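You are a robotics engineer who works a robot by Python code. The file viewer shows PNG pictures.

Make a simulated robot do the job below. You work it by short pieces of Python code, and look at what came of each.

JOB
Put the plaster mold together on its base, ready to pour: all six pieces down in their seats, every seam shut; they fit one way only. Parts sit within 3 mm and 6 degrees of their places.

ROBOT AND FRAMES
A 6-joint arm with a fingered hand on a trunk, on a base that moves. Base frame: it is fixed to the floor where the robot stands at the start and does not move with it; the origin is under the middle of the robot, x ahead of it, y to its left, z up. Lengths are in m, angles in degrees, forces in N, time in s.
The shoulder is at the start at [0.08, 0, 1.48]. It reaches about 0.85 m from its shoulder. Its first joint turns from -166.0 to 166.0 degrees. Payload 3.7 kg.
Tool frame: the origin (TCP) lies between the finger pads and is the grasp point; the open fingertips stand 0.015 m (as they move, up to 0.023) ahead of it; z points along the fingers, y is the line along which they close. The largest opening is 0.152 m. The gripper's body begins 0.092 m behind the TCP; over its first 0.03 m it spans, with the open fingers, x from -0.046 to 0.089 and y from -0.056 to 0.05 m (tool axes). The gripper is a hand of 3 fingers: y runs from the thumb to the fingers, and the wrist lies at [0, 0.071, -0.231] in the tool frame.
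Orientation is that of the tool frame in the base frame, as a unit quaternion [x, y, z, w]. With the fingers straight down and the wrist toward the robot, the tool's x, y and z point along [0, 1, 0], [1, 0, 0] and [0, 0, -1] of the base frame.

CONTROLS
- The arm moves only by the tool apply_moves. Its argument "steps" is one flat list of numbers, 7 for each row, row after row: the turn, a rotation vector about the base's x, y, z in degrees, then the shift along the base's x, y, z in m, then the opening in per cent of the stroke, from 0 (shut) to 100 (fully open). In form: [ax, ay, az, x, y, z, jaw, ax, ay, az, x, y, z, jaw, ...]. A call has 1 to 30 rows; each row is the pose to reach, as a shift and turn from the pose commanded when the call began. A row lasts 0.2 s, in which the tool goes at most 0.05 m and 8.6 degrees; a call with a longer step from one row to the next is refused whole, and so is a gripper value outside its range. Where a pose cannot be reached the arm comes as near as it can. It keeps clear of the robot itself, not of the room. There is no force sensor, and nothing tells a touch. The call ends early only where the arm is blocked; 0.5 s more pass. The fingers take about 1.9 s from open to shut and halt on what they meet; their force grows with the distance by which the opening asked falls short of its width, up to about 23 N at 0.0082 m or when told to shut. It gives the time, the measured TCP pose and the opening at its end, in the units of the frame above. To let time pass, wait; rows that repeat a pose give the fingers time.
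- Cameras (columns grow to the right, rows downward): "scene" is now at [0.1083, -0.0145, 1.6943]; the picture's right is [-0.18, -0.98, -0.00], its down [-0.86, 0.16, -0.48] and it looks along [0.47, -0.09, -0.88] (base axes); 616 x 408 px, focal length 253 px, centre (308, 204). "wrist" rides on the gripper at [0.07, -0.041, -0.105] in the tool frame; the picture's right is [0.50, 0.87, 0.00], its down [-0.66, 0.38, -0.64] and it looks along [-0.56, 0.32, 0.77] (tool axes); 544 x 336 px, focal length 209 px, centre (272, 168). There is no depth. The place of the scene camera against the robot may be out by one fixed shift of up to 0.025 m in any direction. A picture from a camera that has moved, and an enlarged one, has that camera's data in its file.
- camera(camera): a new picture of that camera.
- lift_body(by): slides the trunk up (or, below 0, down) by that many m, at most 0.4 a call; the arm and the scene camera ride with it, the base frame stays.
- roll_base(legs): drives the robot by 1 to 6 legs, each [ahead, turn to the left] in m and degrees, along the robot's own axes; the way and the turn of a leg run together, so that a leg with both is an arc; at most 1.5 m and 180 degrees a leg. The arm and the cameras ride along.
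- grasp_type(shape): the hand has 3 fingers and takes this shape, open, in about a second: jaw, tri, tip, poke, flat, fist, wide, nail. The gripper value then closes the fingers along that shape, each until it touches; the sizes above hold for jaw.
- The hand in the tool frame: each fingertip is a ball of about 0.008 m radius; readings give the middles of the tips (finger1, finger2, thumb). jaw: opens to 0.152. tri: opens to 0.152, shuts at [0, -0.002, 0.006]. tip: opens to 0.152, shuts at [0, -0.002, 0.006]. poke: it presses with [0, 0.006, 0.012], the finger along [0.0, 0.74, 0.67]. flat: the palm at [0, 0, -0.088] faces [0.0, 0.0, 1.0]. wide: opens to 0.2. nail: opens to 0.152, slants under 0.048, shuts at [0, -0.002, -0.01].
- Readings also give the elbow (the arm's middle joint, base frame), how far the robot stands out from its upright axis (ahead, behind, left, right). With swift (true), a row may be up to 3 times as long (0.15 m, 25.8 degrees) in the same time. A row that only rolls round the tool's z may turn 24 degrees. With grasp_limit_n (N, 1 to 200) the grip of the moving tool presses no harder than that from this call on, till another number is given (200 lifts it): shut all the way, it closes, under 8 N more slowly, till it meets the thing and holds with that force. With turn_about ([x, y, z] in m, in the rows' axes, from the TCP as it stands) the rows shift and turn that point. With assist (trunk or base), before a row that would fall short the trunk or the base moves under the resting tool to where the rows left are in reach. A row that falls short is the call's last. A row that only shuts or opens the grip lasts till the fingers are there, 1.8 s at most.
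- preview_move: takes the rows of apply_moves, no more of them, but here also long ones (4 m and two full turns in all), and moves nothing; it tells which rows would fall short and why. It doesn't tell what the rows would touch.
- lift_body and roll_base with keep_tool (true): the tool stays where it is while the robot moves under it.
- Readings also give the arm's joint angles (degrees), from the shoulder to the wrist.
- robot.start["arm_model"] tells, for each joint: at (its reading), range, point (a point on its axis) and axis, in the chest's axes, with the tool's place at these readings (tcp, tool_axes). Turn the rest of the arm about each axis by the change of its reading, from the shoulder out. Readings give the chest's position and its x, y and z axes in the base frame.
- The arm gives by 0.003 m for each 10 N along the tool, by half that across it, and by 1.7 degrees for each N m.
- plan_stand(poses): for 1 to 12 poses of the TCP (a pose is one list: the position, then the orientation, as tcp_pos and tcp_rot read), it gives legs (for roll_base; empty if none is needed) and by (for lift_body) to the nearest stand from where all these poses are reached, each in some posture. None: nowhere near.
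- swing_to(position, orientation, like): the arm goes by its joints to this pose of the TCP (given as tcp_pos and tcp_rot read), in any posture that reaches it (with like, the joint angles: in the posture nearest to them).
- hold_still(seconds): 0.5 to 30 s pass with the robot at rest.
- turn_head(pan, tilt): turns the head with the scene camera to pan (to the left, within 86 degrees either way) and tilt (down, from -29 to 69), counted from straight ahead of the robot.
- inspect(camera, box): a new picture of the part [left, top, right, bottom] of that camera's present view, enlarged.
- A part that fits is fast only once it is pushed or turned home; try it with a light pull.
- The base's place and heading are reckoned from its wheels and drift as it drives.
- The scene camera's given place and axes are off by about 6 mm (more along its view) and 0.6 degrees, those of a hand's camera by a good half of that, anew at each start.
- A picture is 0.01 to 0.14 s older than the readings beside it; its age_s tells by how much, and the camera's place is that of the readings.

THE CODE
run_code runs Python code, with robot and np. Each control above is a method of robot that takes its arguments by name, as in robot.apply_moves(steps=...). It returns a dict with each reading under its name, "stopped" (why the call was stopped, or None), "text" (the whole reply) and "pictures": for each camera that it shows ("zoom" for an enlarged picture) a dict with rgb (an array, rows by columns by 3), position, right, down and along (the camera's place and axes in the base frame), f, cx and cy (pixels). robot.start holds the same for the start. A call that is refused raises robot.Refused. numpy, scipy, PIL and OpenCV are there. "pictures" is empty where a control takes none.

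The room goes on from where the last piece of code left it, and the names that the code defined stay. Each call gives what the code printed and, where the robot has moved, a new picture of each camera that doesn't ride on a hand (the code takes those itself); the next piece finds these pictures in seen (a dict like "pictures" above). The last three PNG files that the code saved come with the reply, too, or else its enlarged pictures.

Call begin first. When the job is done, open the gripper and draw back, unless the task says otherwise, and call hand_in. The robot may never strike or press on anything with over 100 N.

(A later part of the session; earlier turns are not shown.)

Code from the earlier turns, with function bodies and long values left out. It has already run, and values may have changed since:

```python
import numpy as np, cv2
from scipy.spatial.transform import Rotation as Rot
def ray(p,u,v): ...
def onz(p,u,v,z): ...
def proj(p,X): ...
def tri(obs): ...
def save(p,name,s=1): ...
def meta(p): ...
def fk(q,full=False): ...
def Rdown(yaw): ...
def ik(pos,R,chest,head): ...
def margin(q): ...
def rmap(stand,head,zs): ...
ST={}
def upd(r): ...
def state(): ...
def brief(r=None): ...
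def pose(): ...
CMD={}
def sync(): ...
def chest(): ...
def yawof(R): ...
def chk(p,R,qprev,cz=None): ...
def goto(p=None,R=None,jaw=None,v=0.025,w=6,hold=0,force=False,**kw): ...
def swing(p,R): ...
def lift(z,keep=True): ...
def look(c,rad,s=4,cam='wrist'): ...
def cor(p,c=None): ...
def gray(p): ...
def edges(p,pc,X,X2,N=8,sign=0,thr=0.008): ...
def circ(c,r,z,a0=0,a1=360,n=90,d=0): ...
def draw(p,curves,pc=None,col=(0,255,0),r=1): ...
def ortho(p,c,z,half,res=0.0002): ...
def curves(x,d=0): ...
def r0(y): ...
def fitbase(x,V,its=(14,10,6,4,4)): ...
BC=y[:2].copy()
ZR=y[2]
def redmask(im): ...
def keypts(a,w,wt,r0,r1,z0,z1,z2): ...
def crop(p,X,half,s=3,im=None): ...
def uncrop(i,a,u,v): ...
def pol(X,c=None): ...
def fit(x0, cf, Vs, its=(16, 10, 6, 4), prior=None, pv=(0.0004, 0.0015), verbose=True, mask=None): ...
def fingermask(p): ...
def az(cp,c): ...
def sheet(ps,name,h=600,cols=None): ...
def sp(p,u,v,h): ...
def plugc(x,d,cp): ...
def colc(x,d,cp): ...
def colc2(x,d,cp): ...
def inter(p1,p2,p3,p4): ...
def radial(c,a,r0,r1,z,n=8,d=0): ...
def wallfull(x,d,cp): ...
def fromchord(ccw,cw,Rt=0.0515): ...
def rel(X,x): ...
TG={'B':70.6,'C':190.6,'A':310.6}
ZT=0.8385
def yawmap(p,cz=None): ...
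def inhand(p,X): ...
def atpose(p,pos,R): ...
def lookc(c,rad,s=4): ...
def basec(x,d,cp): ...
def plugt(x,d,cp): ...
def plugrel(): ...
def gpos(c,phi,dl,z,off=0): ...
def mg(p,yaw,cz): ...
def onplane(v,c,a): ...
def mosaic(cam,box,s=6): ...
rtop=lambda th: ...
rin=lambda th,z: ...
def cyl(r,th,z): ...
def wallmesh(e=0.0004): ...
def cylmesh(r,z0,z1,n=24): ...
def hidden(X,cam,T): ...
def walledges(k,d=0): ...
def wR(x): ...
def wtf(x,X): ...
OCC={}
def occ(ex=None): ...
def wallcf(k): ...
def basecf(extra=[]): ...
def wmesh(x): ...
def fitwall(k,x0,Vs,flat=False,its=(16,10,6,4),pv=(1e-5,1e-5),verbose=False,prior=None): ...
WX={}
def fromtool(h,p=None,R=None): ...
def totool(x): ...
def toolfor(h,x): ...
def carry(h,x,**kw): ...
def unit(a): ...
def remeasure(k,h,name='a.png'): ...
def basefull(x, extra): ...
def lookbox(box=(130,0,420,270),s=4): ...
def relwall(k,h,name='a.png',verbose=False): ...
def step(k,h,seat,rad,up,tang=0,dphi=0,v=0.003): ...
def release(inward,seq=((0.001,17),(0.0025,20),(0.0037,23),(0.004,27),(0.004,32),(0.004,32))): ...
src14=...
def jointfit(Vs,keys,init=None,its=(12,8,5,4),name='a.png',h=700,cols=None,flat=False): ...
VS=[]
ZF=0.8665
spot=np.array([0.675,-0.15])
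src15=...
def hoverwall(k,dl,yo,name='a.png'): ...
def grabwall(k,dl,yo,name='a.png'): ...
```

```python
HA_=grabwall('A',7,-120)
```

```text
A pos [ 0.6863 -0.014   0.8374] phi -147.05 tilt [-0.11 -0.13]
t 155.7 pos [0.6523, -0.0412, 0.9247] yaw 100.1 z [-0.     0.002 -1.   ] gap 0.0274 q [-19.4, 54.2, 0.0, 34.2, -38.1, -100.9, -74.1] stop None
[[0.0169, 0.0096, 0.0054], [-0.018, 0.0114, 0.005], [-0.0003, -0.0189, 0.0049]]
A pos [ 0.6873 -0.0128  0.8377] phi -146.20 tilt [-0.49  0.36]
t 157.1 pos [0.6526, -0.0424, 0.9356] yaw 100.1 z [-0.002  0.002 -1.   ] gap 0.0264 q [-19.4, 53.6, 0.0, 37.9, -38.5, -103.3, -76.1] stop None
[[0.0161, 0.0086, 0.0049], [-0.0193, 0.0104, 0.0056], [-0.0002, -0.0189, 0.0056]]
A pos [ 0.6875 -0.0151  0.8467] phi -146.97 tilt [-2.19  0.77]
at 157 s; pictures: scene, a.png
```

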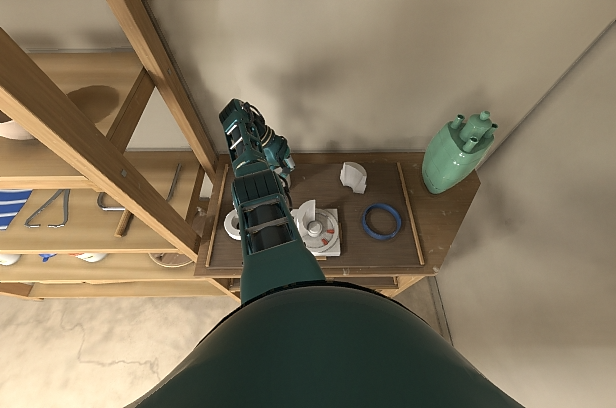

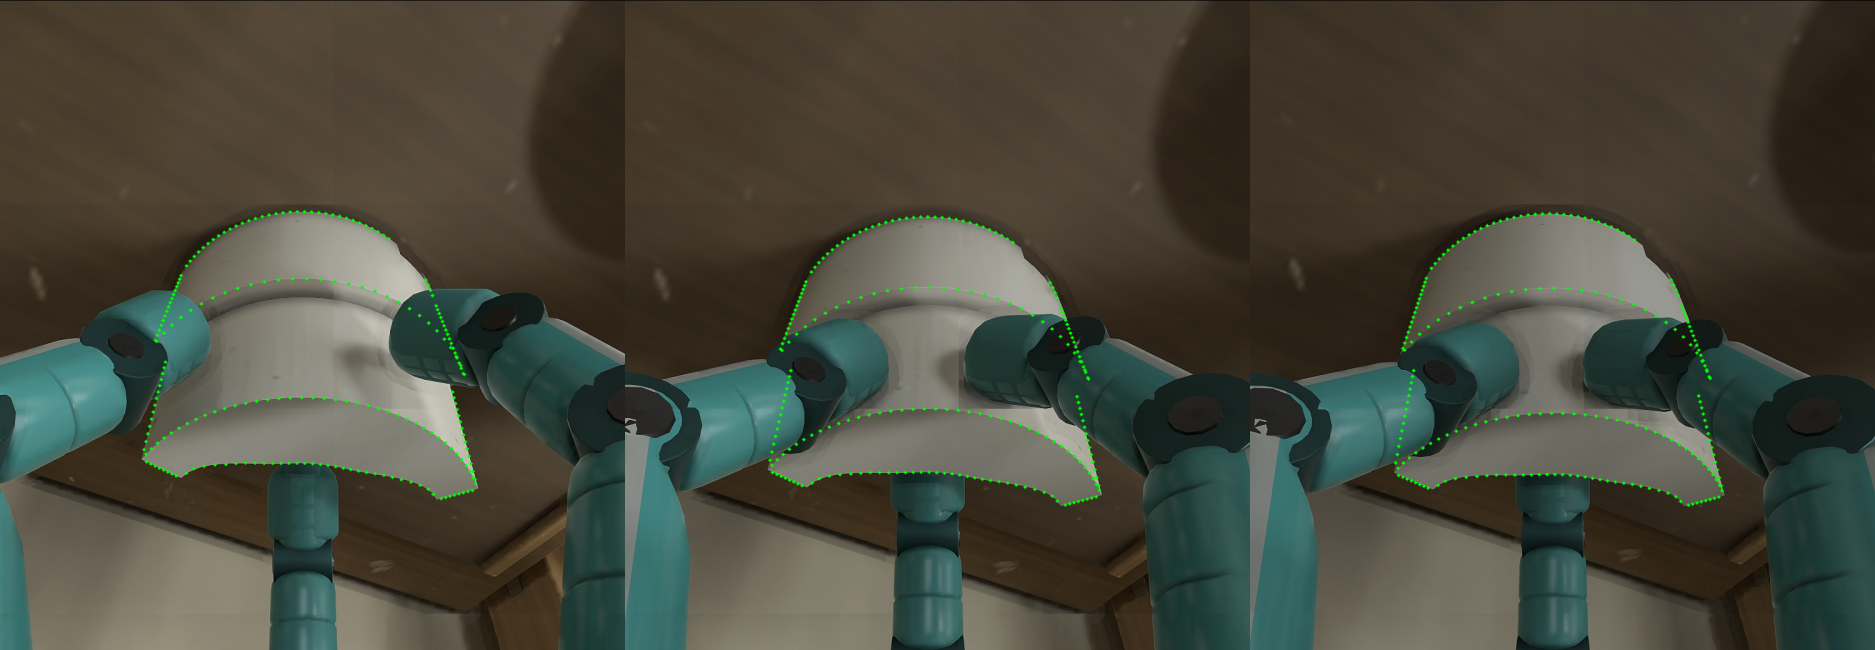

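```python
src16='''
def setdown(k,h,xy,phi,name='a.png',inw=0.0,dl=0):
    pb=(150,0,400,260)
    for z in (ZT+0.006,):
        carry(h,[*xy,z,phi,0,0],v=0.004,w=2)
        q=lookbox(pb);x,i0=fitwall(k,fromtool(h),[q]);h=totool(x)
    carry(h,[*xy,ZT-0.0015,phi,0,0],v=0.002,w=1);brief();print(ST['fingertips'])
    x0=fromtool(h);x0[2]+=0.0005
    q=lookbox(pb);x,i1=fitwall(k,x0,[q]);x1=x.copy()
    release(phi+dl+180,seq=((0,17),(0,20),(inw/2,23),(inw,27),(inw,33),(inw,33)))
    q=lookbox(pb);x,i2=fitwall(k,np.r_[x[:4],0,0],[q],prior=[.01,.01,.002,8,.01,.01])
    d=x[:2]-x1[:2];print('release moved it: rad %.1f tang %.1f'%(d@unit(phi)*1e3,d@unit(phi+90)*1e3))
    WX[k]=x
    goto(CMD['p']+[0,0,0.042],v=0.008)
    sheet(i0+i1+i2,name,650)
'''
exec(src16)
goto(CMD['p']+[0,0,0.006],v=0.003)
spot=np.array([0.675,-0.135])
carry(HA_,[0.68,-0.075,0.854,245,0,0],v=0.01,w=4)
carry(HA_,[*spot,0.852,275,0,0],v=0.01,w=4);brief()
HA_=remeasure('A',HA_,'b.png')
setdown('A',HA_,spot,275,dl=7)
```

```text
t 162.5 pos [0.6854, -0.1802, 0.9396] yaw 161.8 z [-0.027  0.03  -0.999] gap 0.0271 q [0.3, 34.3, 0.0, 77.7, -16.2, -77.4, -153.3] stop None
A pos [ 0.6758 -0.1339  0.8525] phi -85.80 tilt [ 0.58 -0.36]
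  shift vs expected [0.8199 1.119  0.5055] -0.8 [ 0.5794 -0.3551]
A pos [ 0.6747 -0.1344  0.8448] phi -84.95 tilt [0.38 0.14]
t 164.7 pos [0.6846, -0.1792, 0.9241] yaw 162.8 z [-0.033  0.018 -0.999] gap 0.0273 q [0.0, 34.0, 0.0, 75.0, -16.5, -74.7, -153.5] stop None
[[0.0146, 0.009, 0.0052], [-0.0193, 0.0104, 0.0056], [0.0002, -0.0177, 0.0047]]
A pos [ 0.6753 -0.1351  0.8371] phi -84.95 tilt [-0.06 -0.19]
t 166.9 pos [0.6855, -0.1785, 0.9257] yaw 162.8 z [-0.033  0.018 -0.999] gap 0.0499 q [0.0, 34.0, 0.0, 74.9, -16.4, -74.6, -153.5] stop None
[[0.0297, 0.0157, 0.0065], [-0.0278, 0.0165, 0.0058], [-0.0003, -0.0329, 0.0062]]
A pos [ 0.6752 -0.1348  0.8377] phi -84.96 tilt [-0.16 -0.26]
release moved it: rad -0.3 tang 0.0
at 169 s; pictures: scene, b.png, a.png
```

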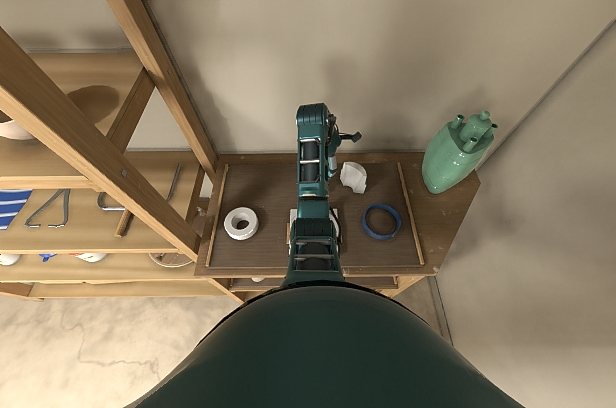

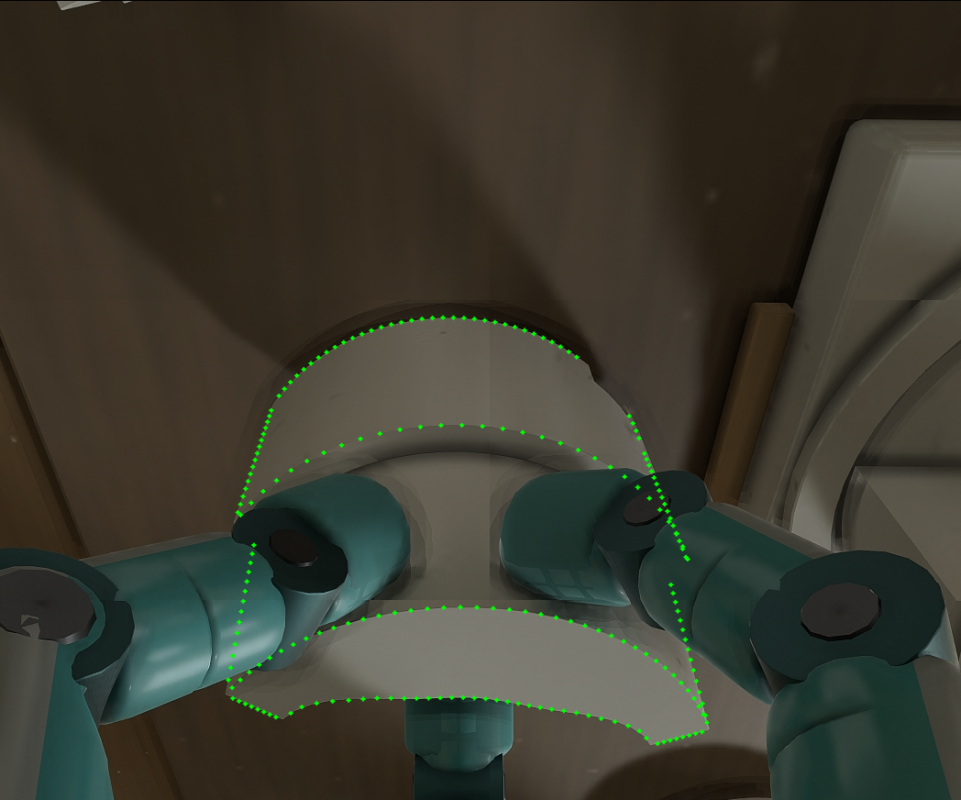

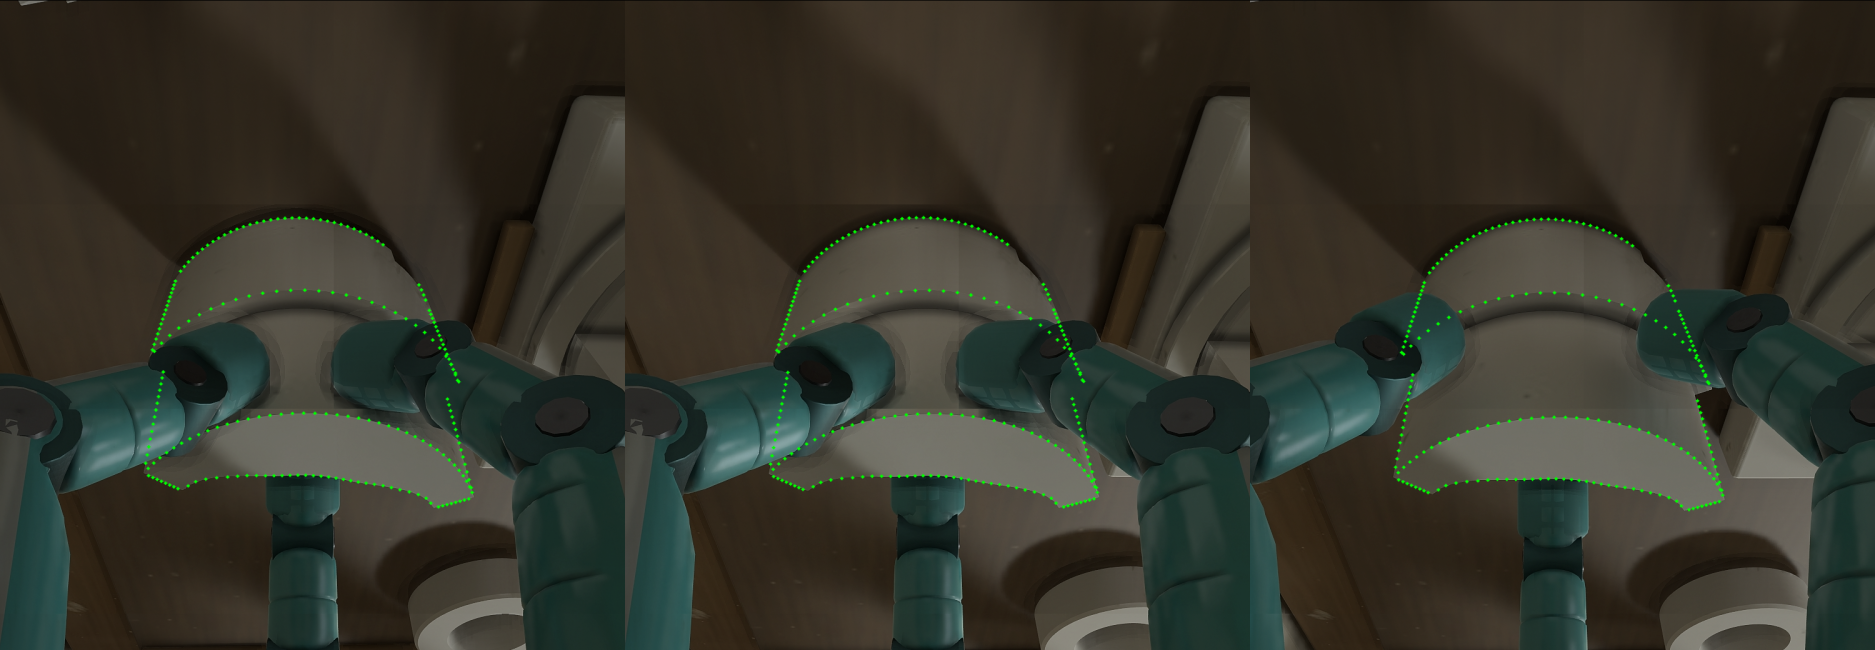

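```python
hoverwall('A',-15,-120,'b.png')
HA_=grabwall('A',-15,-120,'b.png')
goto(CMD['p']+[0,0,0.004],v=0.003)
HA_=remeasure('A',HA_,'c.png')
p_,R_=toolfor(HA_,np.array([*spot,ZT,311,0,0]));print(p_,yawof(R_),chk(p_,R_,np.array(ST['joint angles'])))
```

```text
t 169.8 pos [0.6671, -0.1769, 0.9651] yaw 139.4 z [-0.002  0.004 -1.   ] gap 0.0518 q [-4.0, 35.1, 0.0, 81.5, -31.3, -90.4, -133.4] stop None
A pos [ 0.6745 -0.1347  0.8384] phi -85.14 tilt [ 0.04 -0.13]
A pos [ 0.6755 -0.1343  0.8378] phi -85.04 tilt [-0.02 -0.18]
t 174.6 pos [0.6653, -0.1776, 0.9253] yaw 139.5 z [-0.002  0.004 -1.   ] gap 0.027 q [-4.0, 32.9, 0.0, 76.7, -31.4, -84.3, -129.8] stop None
[[0.0155, 0.0101, 0.0051], [-0.0179, 0.0107, 0.0063], [0.0004, -0.0202, 0.0053]]
A pos [ 0.6761 -0.1331  0.8381] phi -86.60 tilt [-0.5   0.15]
t 175.9 pos [0.6663, -0.1765, 0.9359] yaw 139.5 z [-0.003  0.001 -1.   ] gap 0.0257 q [-4.0, 33.4, 0.0, 78.1, -31.4, -86.0, -130.8] stop None
[[0.0158, 0.0087, 0.0053], [-0.019, 0.0112, 0.0067], [0.0004, -0.0187, 0.0058]]
A pos [ 0.6731 -0.1341  0.8471] phi -86.01 tilt [-1.57  2.03]
A pos [ 0.6736 -0.134   0.851 ] phi -86.11 tilt [-1.55  1.78]
  shift vs expected [ 0.4507  0.081  -0.0325] -0.1 [ 0.019  -0.2434]
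[ 0.6948 -0.1771  0.9265] 176.9616276654835 [   2.2541   32.8898    0.       76.8114   -5.327   -69.63   -168.6614]
at 177 s; pictures: scene, b.png, c.png
```

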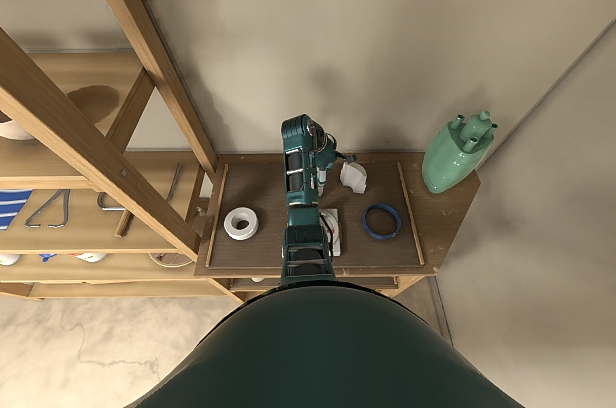

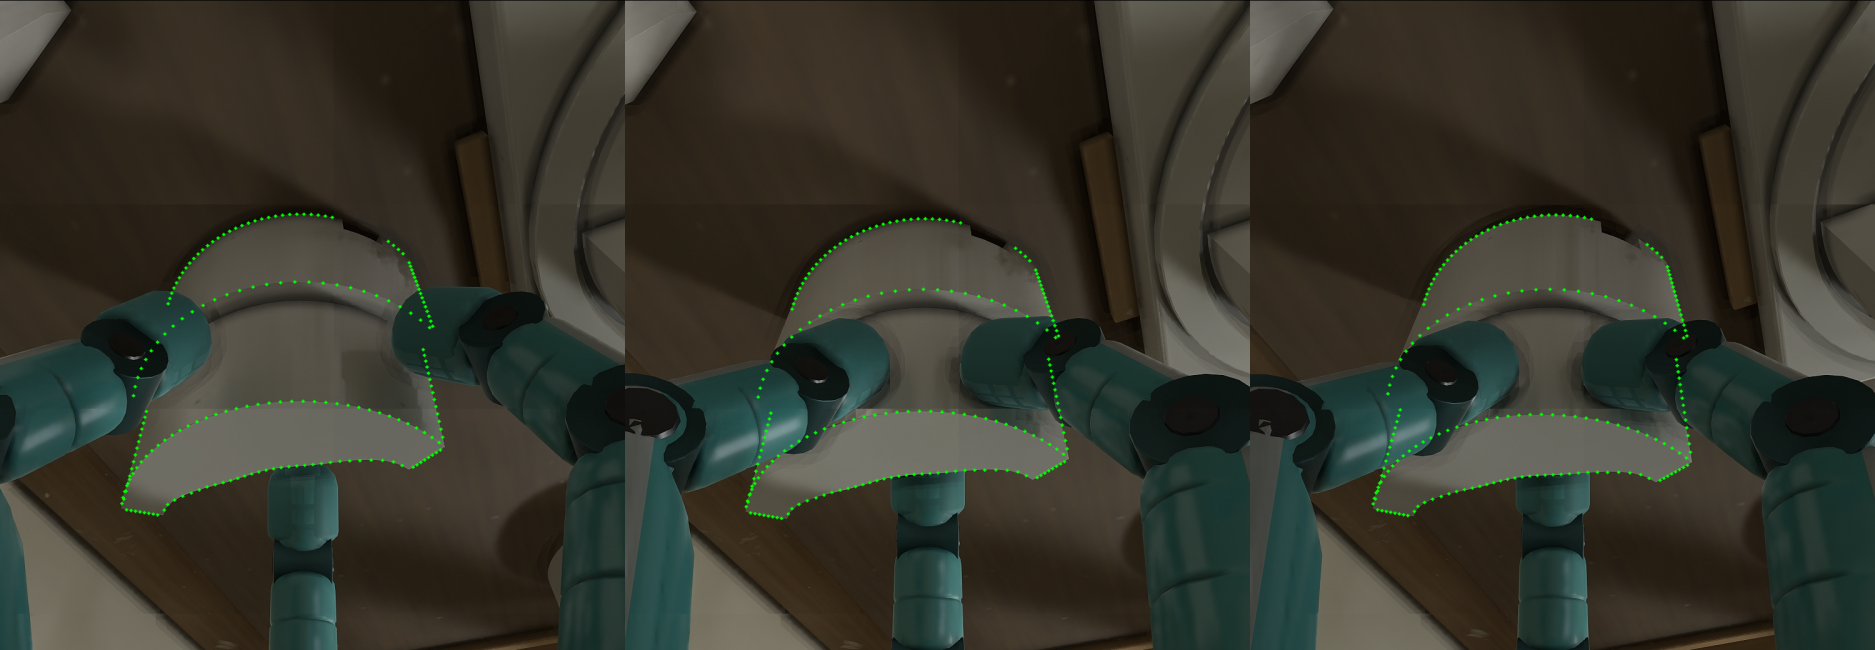

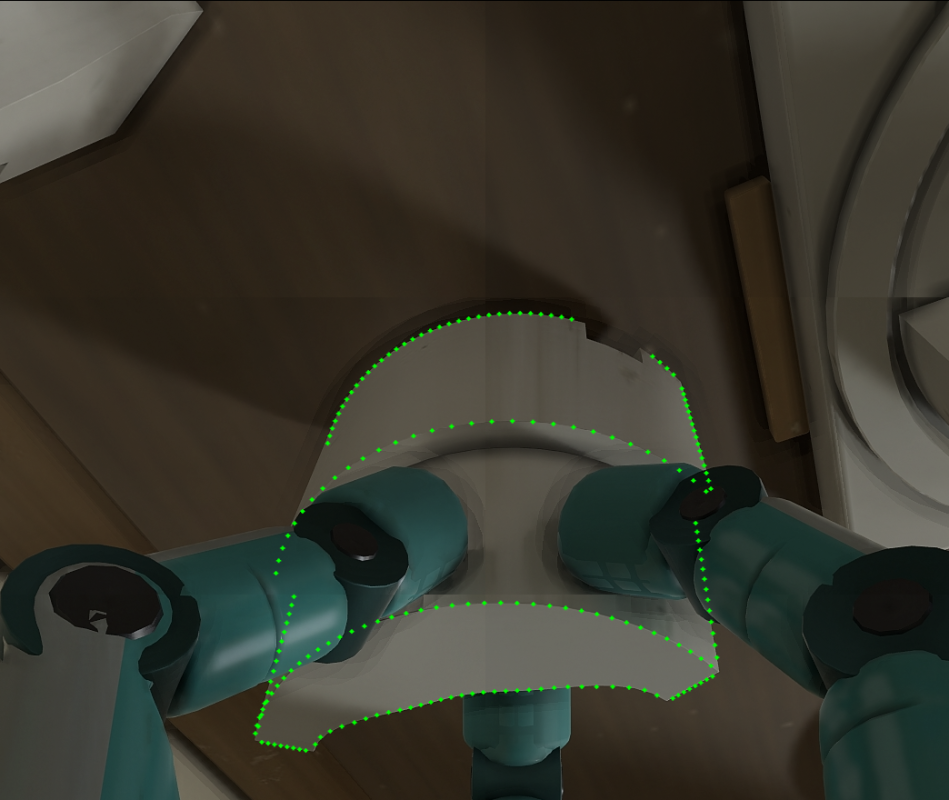

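```python
carry(HA_,[*spot,0.85,311,0,0],v=0.01,w=4);brief()
setdown('A',HA_,spot,311,'b.png',dl=-15)
goto([0.66,-0.17,1.01],165);lift(1.42)
goto([0.56,-0.15,1.01],175,jaw=33)
g=gpos(BC-0.0015*unit(70.6),70.4,-10,ZF+0.088);print(g)
goto([g[0],g[1],0.996],180.4,v=0.01);brief()
q=lookbox()
xj=jointfit([q],['B'],init={'B':[*(-0.0015*unit(70.6)),0,0,0,0]},flat=True,h=900)
```

```text
t 179.3 pos [0.6959, -0.1775, 0.9379] yaw 176.3 z [ 0.008  0.044 -0.999] gap 0.026 q [2.3, 33.5, 0.0, 77.9, -5.6, -71.4, -168.3] stop None
A pos [ 0.6745 -0.1347  0.8448] phi -48.94 tilt [0.28 0.32]
t 181.5 pos [0.6951, -0.1758, 0.9253] yaw 176.3 z [ 0.01   0.034 -0.999] gap 0.0262 q [1.9, 32.7, 0.0, 76.6, -6.3, -69.3, -167.8] stop None
[[0.0166, 0.0086, 0.0044], [-0.019, 0.0112, 0.0067], [0.0004, -0.0187, 0.0058]]
A pos [ 0.6752 -0.1347  0.8371] phi -48.93 tilt [ 0.18 -0.15]
t 183.8 pos [0.6946, -0.1775, 0.9232] yaw 176.3 z [ 0.01   0.034 -0.999] gap 0.0488 q [2.0, 32.8, 0.0, 76.3, -6.2, -69.0, -167.8] stop None
[[0.0291, 0.017, 0.0063], [-0.0278, 0.0156, 0.006], [-0.0002, -0.0328, 0.0052]]
A pos [ 0.6751 -0.1345  0.838 ] phi -48.91 tilt [ 0.14 -0.24]
release moved it: rad -0.3 tang 0.1
[ 0.5375 -0.1529  0.9545]
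t 190.1 pos [0.5389, -0.1537, 0.9977] yaw -179.4 z [ 0.009 -0.003 -1.   ] gap 0.049 q [-6.4, 11.3, 0.0, 117.9, -10.0, -89.8, -168.1] stop None
base [ 0.5153 -0.1887  0.8727]
B bottom rad -1.7 tang 0.2 up -0.1 | top rad -1.7 tang 0.2 | dphi -0.92 tilt [ 0. -0.]
at 190 s; pictures: scene, b.png, a.png
```

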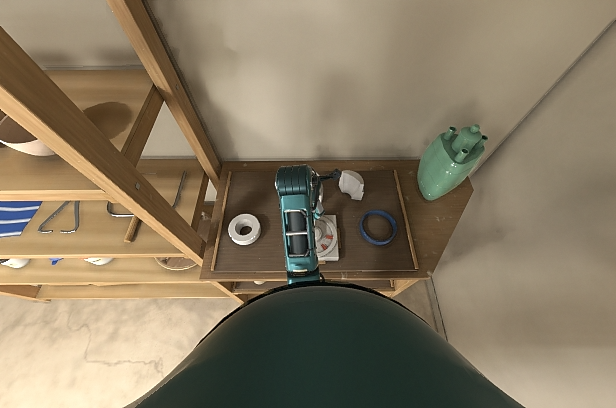

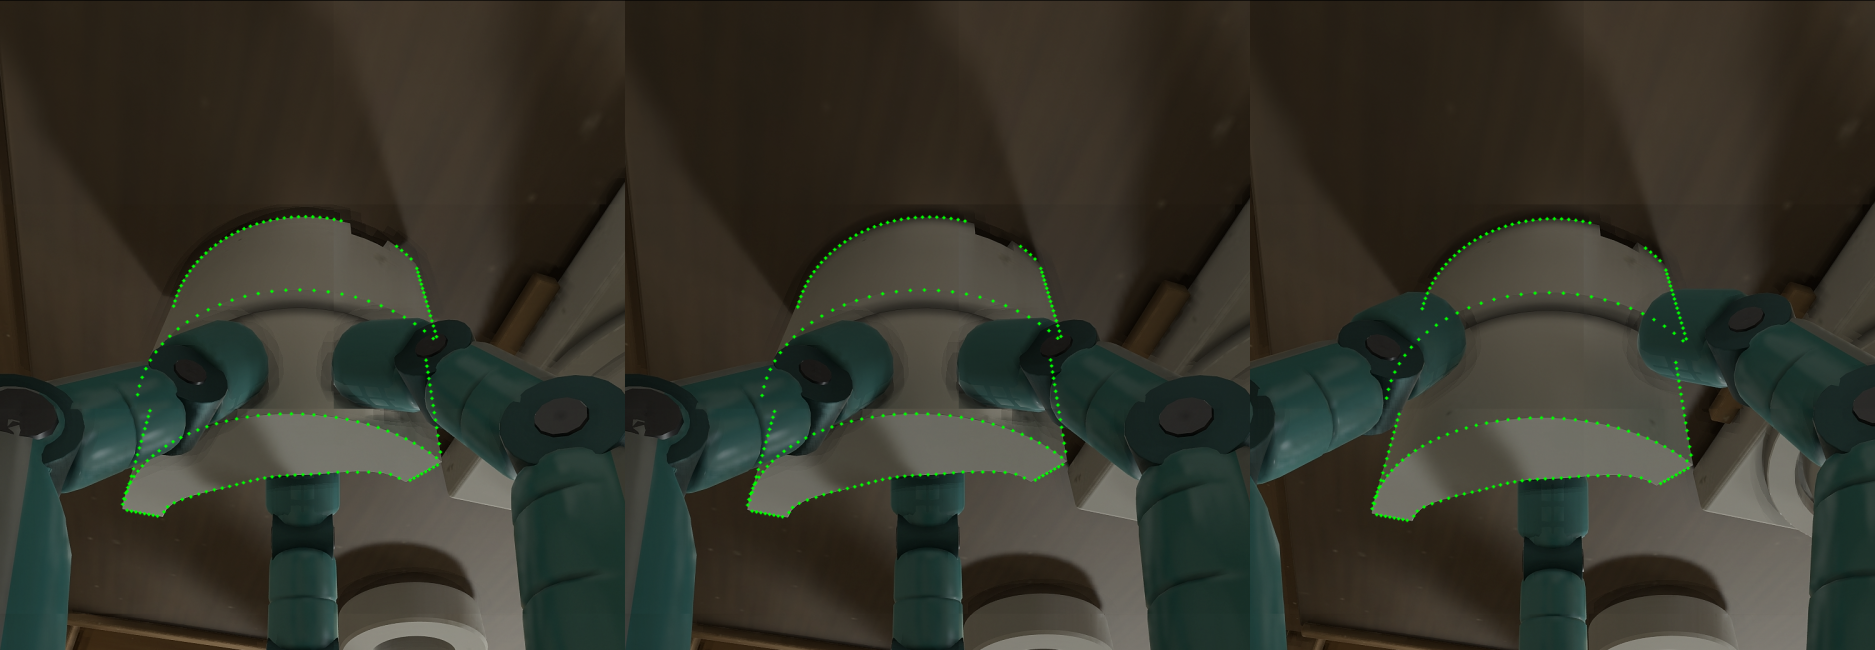

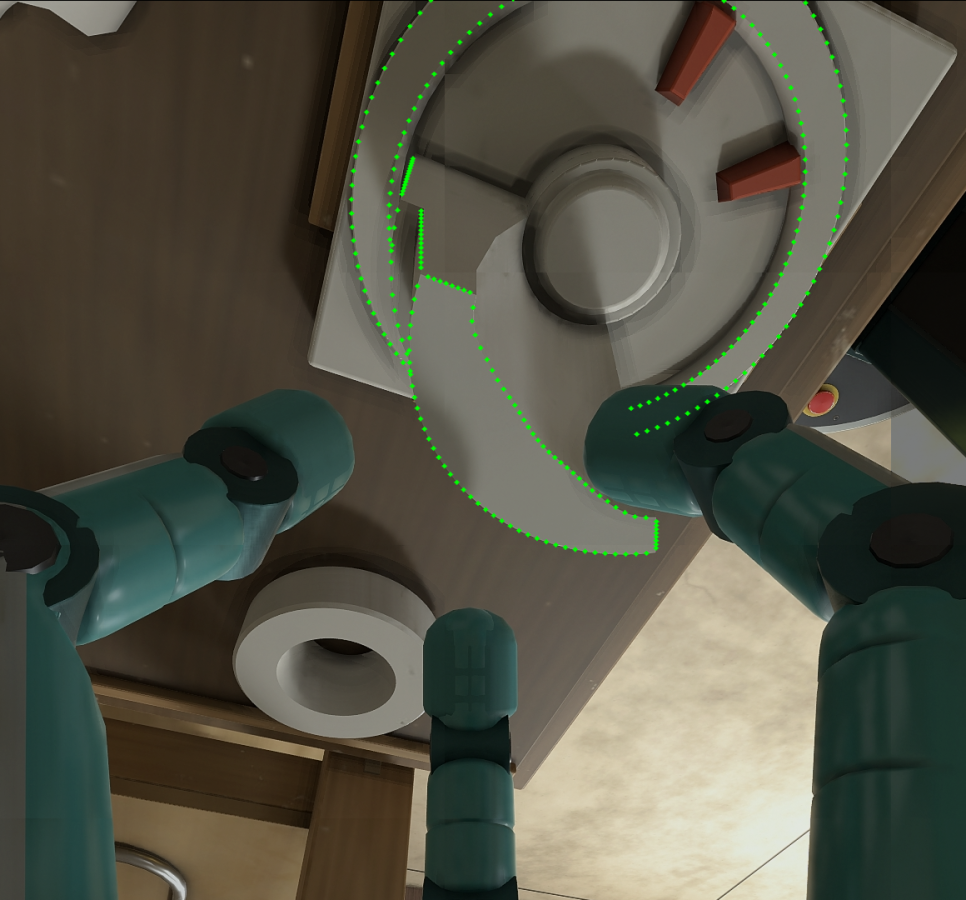

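```python
src17='''
KEYS={'B':78.3,'C':227.8,'A':273.3}
def keymesh(a):
    P=[cyl(r,a+s*w,z) for r,w,z in ((.0400,5.7,0),(.0600,5.7,0),(.0600,2.8,.0078),(.0416,2.8,.0078)) for s in (-1,1)]
    F=[(0,2,4),(0,4,6),(1,3,5),(1,5,7),(0,1,7),(0,7,6),(4,5,7),(4,7,6)]
    return np.array([[P[i] for i in f] for f in F])
def keyedges(a,d):
    r=np.linspace(.042,.057,10)+d*.0004
    return np.vstack([cyl(r,a-6,0),cyl(r,a+6,0)])
def bpts(x,d):
    X=np.vstack([circ([0,0],0.0740,0,n=120,d=d),circ([0,0],0.0627,0,n=120,d=d)]+[keyedges(a+x[5],d)-[0,0,ZR-ZF] for a in KEYS.values()])
    return X@Rot.from_rotvec([x[3],x[4],0]).as_matrix().T+x[:3]
def basefull(x,extra):
    cache={}
    def cf(x,d,cp):
        key=(cp[0].tobytes(),cp[1].tobytes())
        if key not in cache:
            b=cp[1];O=occ()+list(extra)+[keymesh(a+b[5])+b[:3]-[0,0,ZR-ZF] for a in KEYS.values()]
            cache[key]=~hidden(bpts(b,0),cp[0],np.vstack(O))
        return [bpts(x,d)[cache[key]]]
    return cf
def relwall(k,h,name='a.png',verbose=False,its=(10,6,4),prior=None):
    x0=fromtool(h);q=lookbox()
    x,ims=fitwall(k,x0,[q],verbose=verbose,its=its,prior=prior)
    b,im=fit(np.r_[BC-[.001,0],ZR-0.0005,0,0,0],basefull(None,[wmesh(x)]),[q],its=(14,8,5,4),pv=(1e-5,1e-5),prior=[.003,.003,.002,.004,.004,.6],verbose=verbose)
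    seat=np.r_[b[:2],b[2]-(ZR-ZF),b[5]];d=x[:3]-seat[:3];e=unit(TG[k]);t=unit(TG[k]+90)
    print('base',b[:3],np.degrees(b[3:5]).round(2),b[5].round(2),'| piece: radial %.1f tang %.1f up %.1f mm, dphi %.2f'%(d[:2]@e*1000,d[:2]@t*1000,d[2]*1000,(x[3]-TG[k]-b[5]+180)%360-180),'tilt rel',np.degrees(x[4:6]-b[3:5]).round(2))
    q2=dict(q);q2['rgb']=ims[0];pc=cor(q)
    im2=draw(q2,basefull(None,[wmesh(x)])(b,0,(pc['position'],b)),col=(255,0,0),r=2)
    sheet([im2],name,1000)
    return totool(x),seat,b,q
def step(k,h,seat,rad,up,tang=0,dphi=0,v=0.003):
    carry(h,[*(seat[:2]+rad*unit(TG[k])+tang*unit(TG[k]+90)),seat[2]+up,TG[k]+dphi+seat[3],0,0],v=v,w=1);brief()
'''
exec(src17)
del OCC['B']
xw=np.r_[xj[0]+xj[3],xj[1]+xj[4],xj[2]-(ZR-ZF),70.6+xj[6],0,0]
g=gpos(xw,xw[3],-10,xw[2]+0.088)
goto([g[0],g[1],0.985],xw[3]+110,v=0.006);goto(g,v=0.006)
HB,seat,b,q=relwall('B',totool(xw),'b.png',prior=[.01,.01,.002,8,.006,.006])
goto(jaw=26);goto(jaw=0,grasp_limit_n=18,hold=2);brief();print(ST['fingertips'])
HB,seat,b,q=relwall('B',HB,'a.png')
```

```text
B pos [ 0.5144 -0.189   0.8652] phi 69.60 tilt [0.4  0.15]
base [ 0.5152 -0.1881  0.8723] [0.04 0.14] -0.27 | piece: radial -1.2 tang 0.4 up -0.2 mm, dphi -0.73 tilt rel [0.37 0.01]
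t 194.7 pos [0.5376, -0.1522, 0.9547] yaw -179.8 z [ 0.008  0.    -1.   ] gap 0.0264 q [-6.6, 7.7, 0.0, 112.6, -10.6, -81.2, -166.0] stop None
[[0.0183, 0.0105, 0.0063], [-0.0166, 0.0083, 0.0055], [-0.0001, -0.0184, 0.0044]]
B pos [ 0.5139 -0.1889  0.8651] phi 69.63 tilt [ 2.41 -0.03]
base [ 0.5152 -0.1881  0.8725] [0.1  0.16] -0.24 | piece: radial -1.2 tang 1.0 up -0.5 mm, dphi -0.73 tilt rel [ 2.32 -0.19]
at 195 s; pictures: scene, b.png, a.png
```

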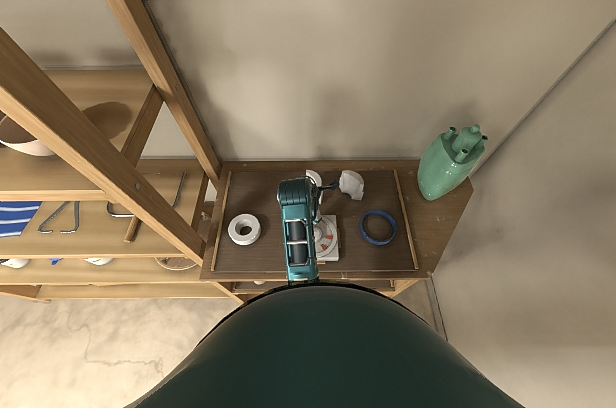

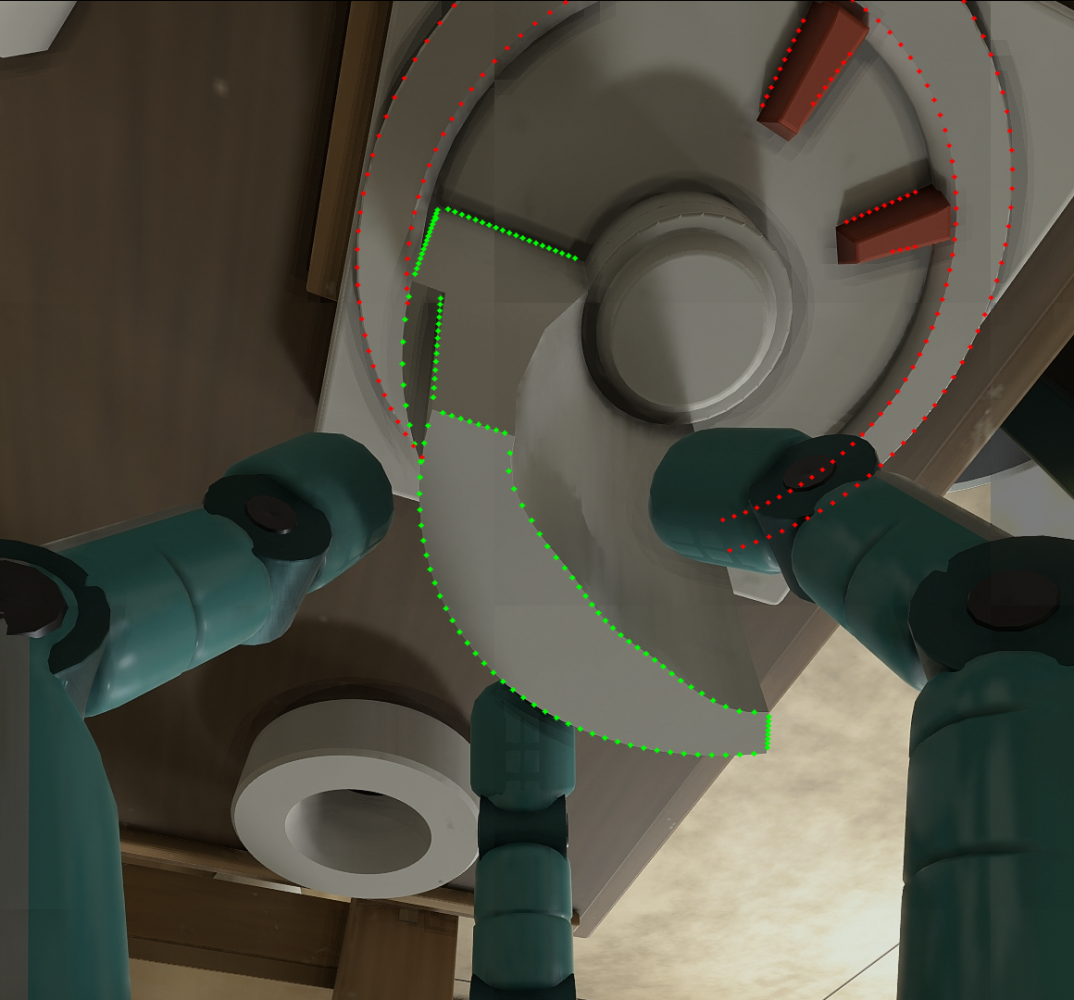

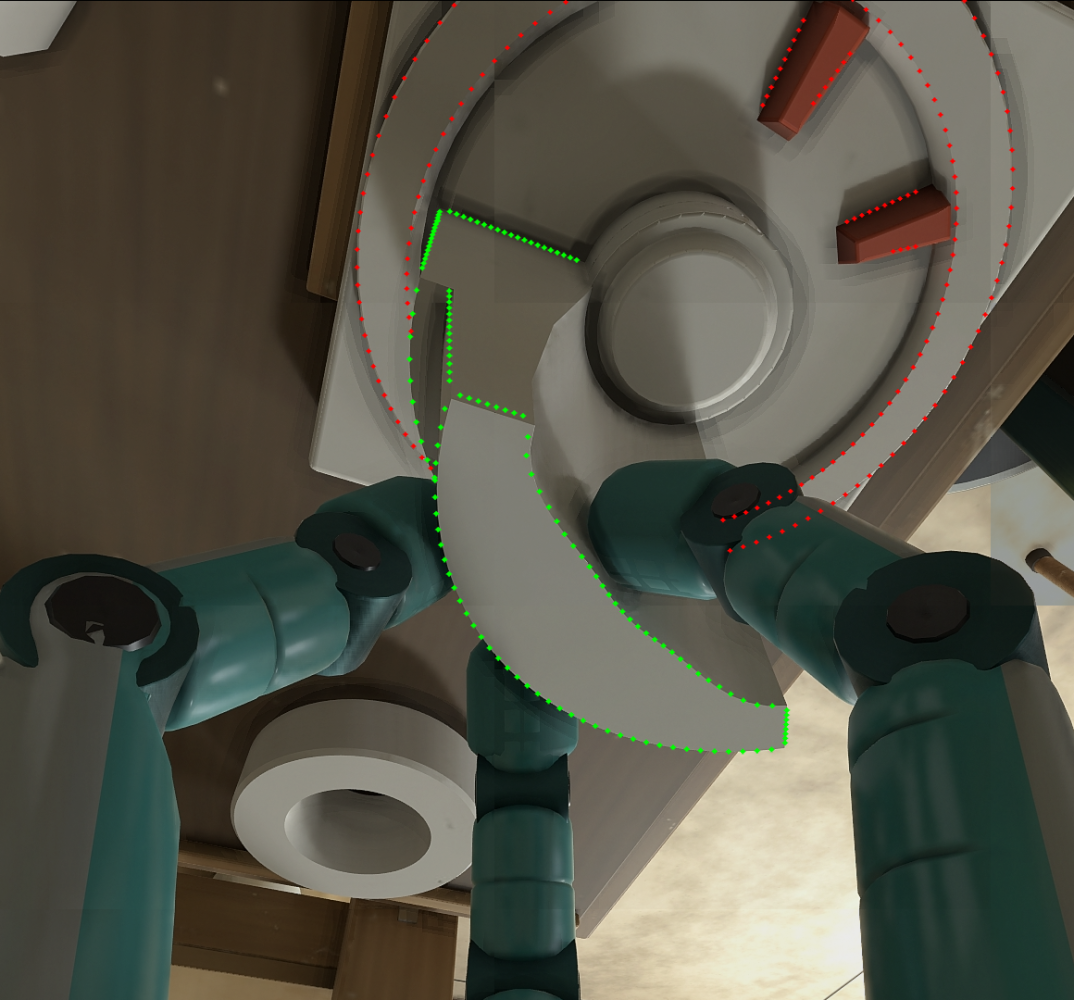

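```python
x,ims=fitwall('B',fromtool(HB),[q],its=(12,8,6,4,3),verbose=True);HB=totool(x)
step('B',HB,seat,0.0,0.0025,v=0.0015)
HB,seat,b,q=relwall('B',HB,'a.png',its=(12,8,6,4,3))
```

```text
fit [ 0.5142 -0.189   0.8648 69.7483  0.0366 -0.0098]
  view 0 n [127] mad [0.4] dp mm [ 0.  0. -0. -0.  0.  0.]
B pos [ 0.5142 -0.189   0.8648] phi 69.75 tilt [ 2.1  -0.56]
t 196.0 pos [0.5367, -0.1484, 0.9541] yaw -179.4 z [-0.003 -0.034 -0.999] gap 0.0263 q [-8.3, 8.9, 0.0, 111.3, -12.7, -82.3, -165.9] stop None
B pos [ 0.5167 -0.1877  0.8674] phi 69.82 tilt [ 0.25 -1.3 ]
base [ 0.5156 -0.1888  0.8738] [0.09 0.11] -0.22 | piece: radial 1.3 tang -0.6 up 0.4 mm, dphi -0.56 tilt rel [ 0.15 -1.41]
at 196 s; pictures: scene, a.png
```

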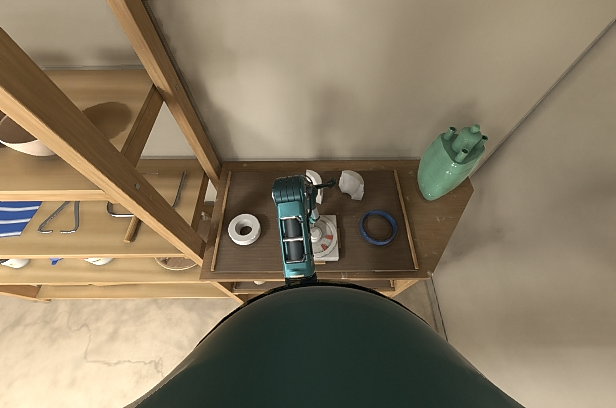

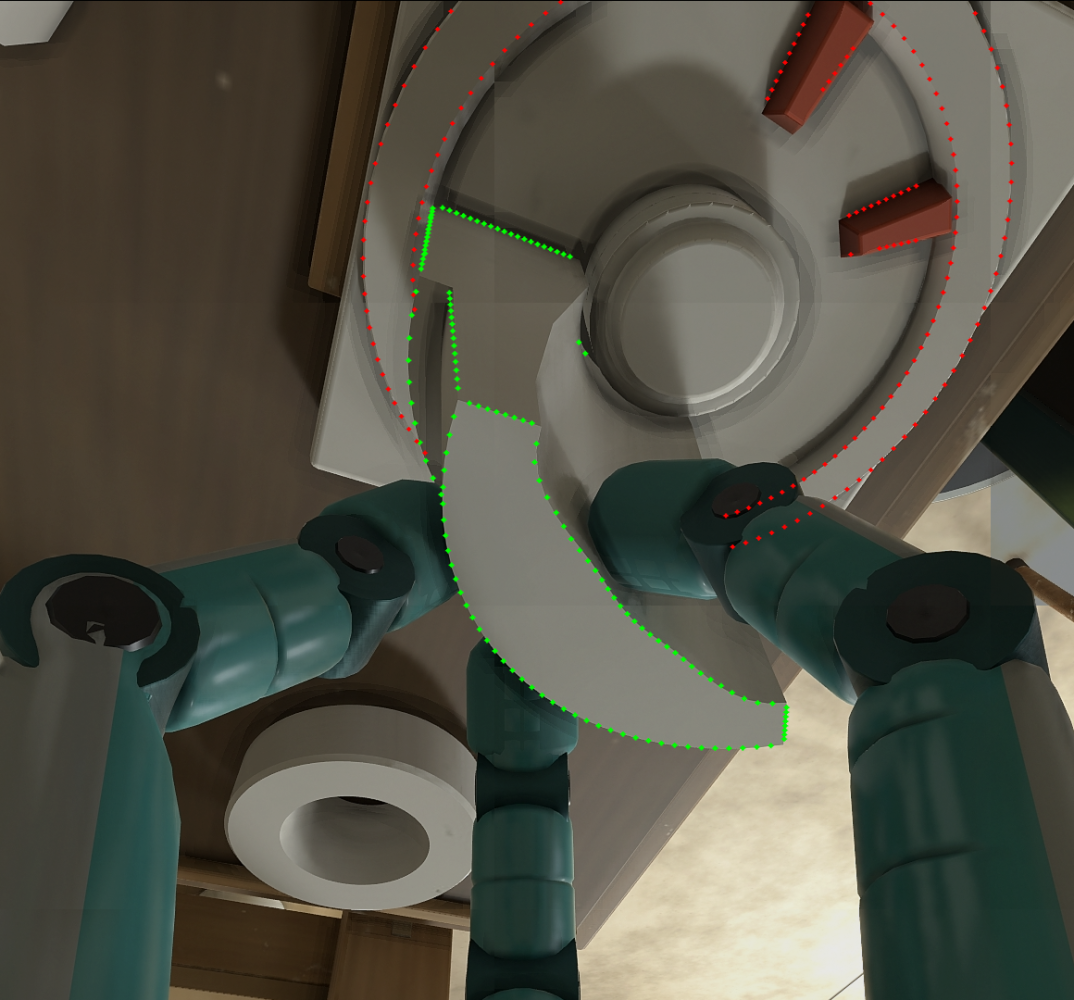

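```python
step('B',HB,seat,0.0004,0.0012,v=0.0015)
HB,seat,b,q=relwall('B',HB,'b.png',its=(12,8,6,4,3))
step('B',HB,seat,0.0004,-0.0012,v=0.001)
x0=fromtool(HB);x0[2]+=0.0005
HB,seat,b,q=relwall('B',totool(x0),'a.png',its=(12,8,6,4,3))
```

```text
t 196.9 pos [0.5372, -0.1489, 0.9543] yaw -178.9 z [-0.026 -0.038 -0.999] gap 0.0253 q [-7.9, 9.8, 0.0, 110.4, -11.8, -83.5, -166.8] stop None
B pos [ 0.5164 -0.189   0.8679] phi 70.54 tilt [-0.09 -0.52]
base [ 0.5161 -0.1885  0.874 ] [0.05 0.1 ] -0.27 | piece: radial -0.3 tang -0.5 up 0.8 mm, dphi 0.21 tilt rel [-0.13 -0.63]
t 198.0 pos [0.539, -0.1481, 0.9525] yaw -178.9 z [-0.034 -0.037 -0.999] gap 0.0263 q [-7.9, 10.2, 0.0, 109.6, -11.8, -83.5, -166.8] stop None
B pos [ 0.5161 -0.188   0.8661] phi 70.33 tilt [-0.02  0.24]
base [ 0.5155 -0.1884  0.8731] [0.09 0.14] -0.45 | piece: radial 0.6 tang -0.4 up -0.2 mm, dphi 0.18 tilt rel [-0.11  0.11]
at 198 s; pictures: scene, b.png, a.png
```

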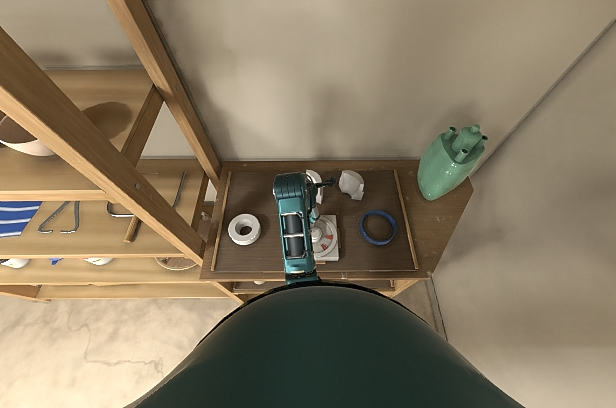

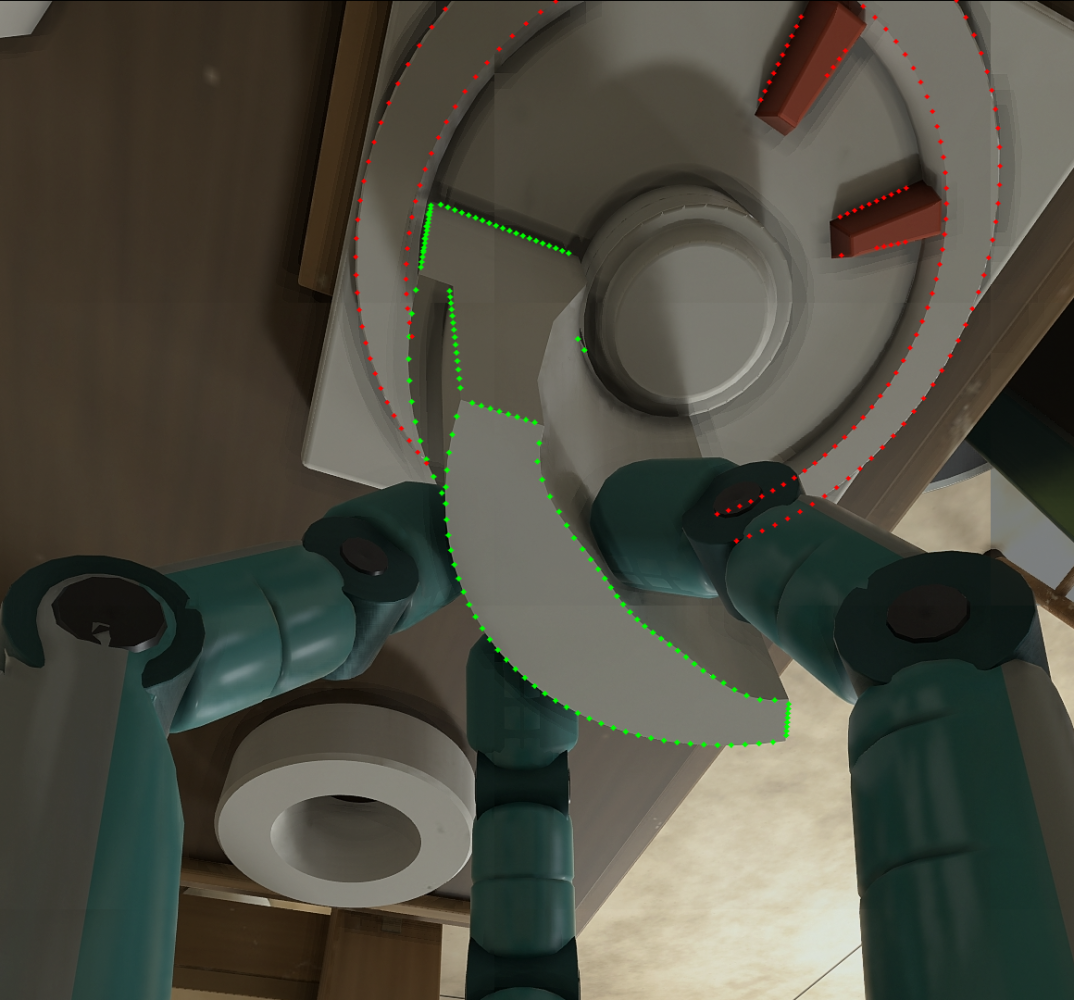

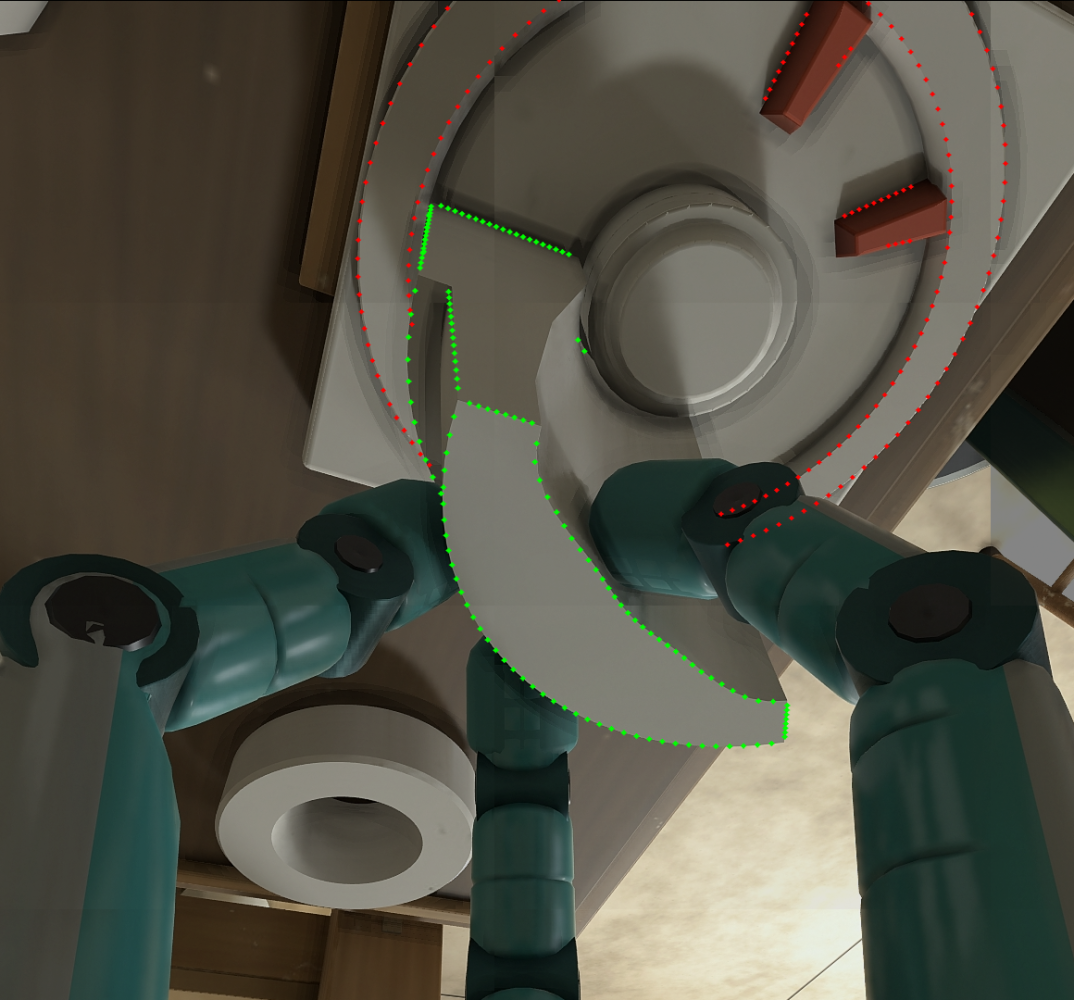

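```python
PLAIN=((0,17),(0,20),(0,23),(0,27),(0,32),(0,32))
release(0,PLAIN)
HB,seat,b,q=relwall('B',HB,'b.png',its=(8,6,4,3),prior=[.01,.01,.002,8,.006,.006])
goto(CMD['p']+[0,0,0.05],v=0.008)
OCC['B']=wmesh(np.r_[BC,ZF,70.6,0,0])
goto([0.6,-0.2,1.05],160);lift(1.478);goto([0.58,-0.2,1.1],155)
swing([0.60,-0.2,1.1],222);brief()
goto([0.69,-0.18,1.02],205);lift(1.43);brief()
RG_=0.044
hoverwall('A',10,-120)
```

```text
t 200.2 pos [0.5388, -0.1482, 0.9528] yaw -178.8 z [-0.035 -0.039 -0.999] gap 0.0481 q [-8.0, 10.3, 0.0, 109.7, -11.8, -83.6, -166.8] stop None
[[0.0276, 0.0165, 0.0063], [-0.0281, 0.016, 0.0058], [0.0007, -0.0324, 0.0058]]
B pos [ 0.5162 -0.1878  0.8655] phi 70.27 tilt [0.22 0.14]
base [ 0.5158 -0.1882  0.8727] [0.06 0.11] -0.46 | piece: radial 0.6 tang -0.2 up -0.3 mm, dphi 0.13 tilt rel [0.17 0.04]
t 212.5 pos [0.6007, -0.2004, 1.0996] yaw -138.3 z [ 0.002  0.004 -1.   ] gap 0.0483 q [10.3, 24.8, 0.0, 106.7, 26.2, -98.6, 149.4] stop None
t 215.5 pos [0.6902, -0.1806, 1.0208] yaw -154.8 z [ 0.003 -0.002 -1.   ] gap 0.0483 q [5.7, 34.3, 0.0, 80.6, 13.7, -77.0, 160.3] stop None
t 217.1 pos [0.7103, -0.1622, 0.9656] yaw -159.0 z [-0.007 -0.003 -1.   ] gap 0.0518 q [3.1, 36.6, 0.0, 64.2, 10.3, -62.5, 164.0] stop None
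A pos [ 0.6758 -0.1343  0.8386] phi -49.06 tilt [ 0.18 -0.26]
at 217 s; pictures: scene, b.png, a.png
```

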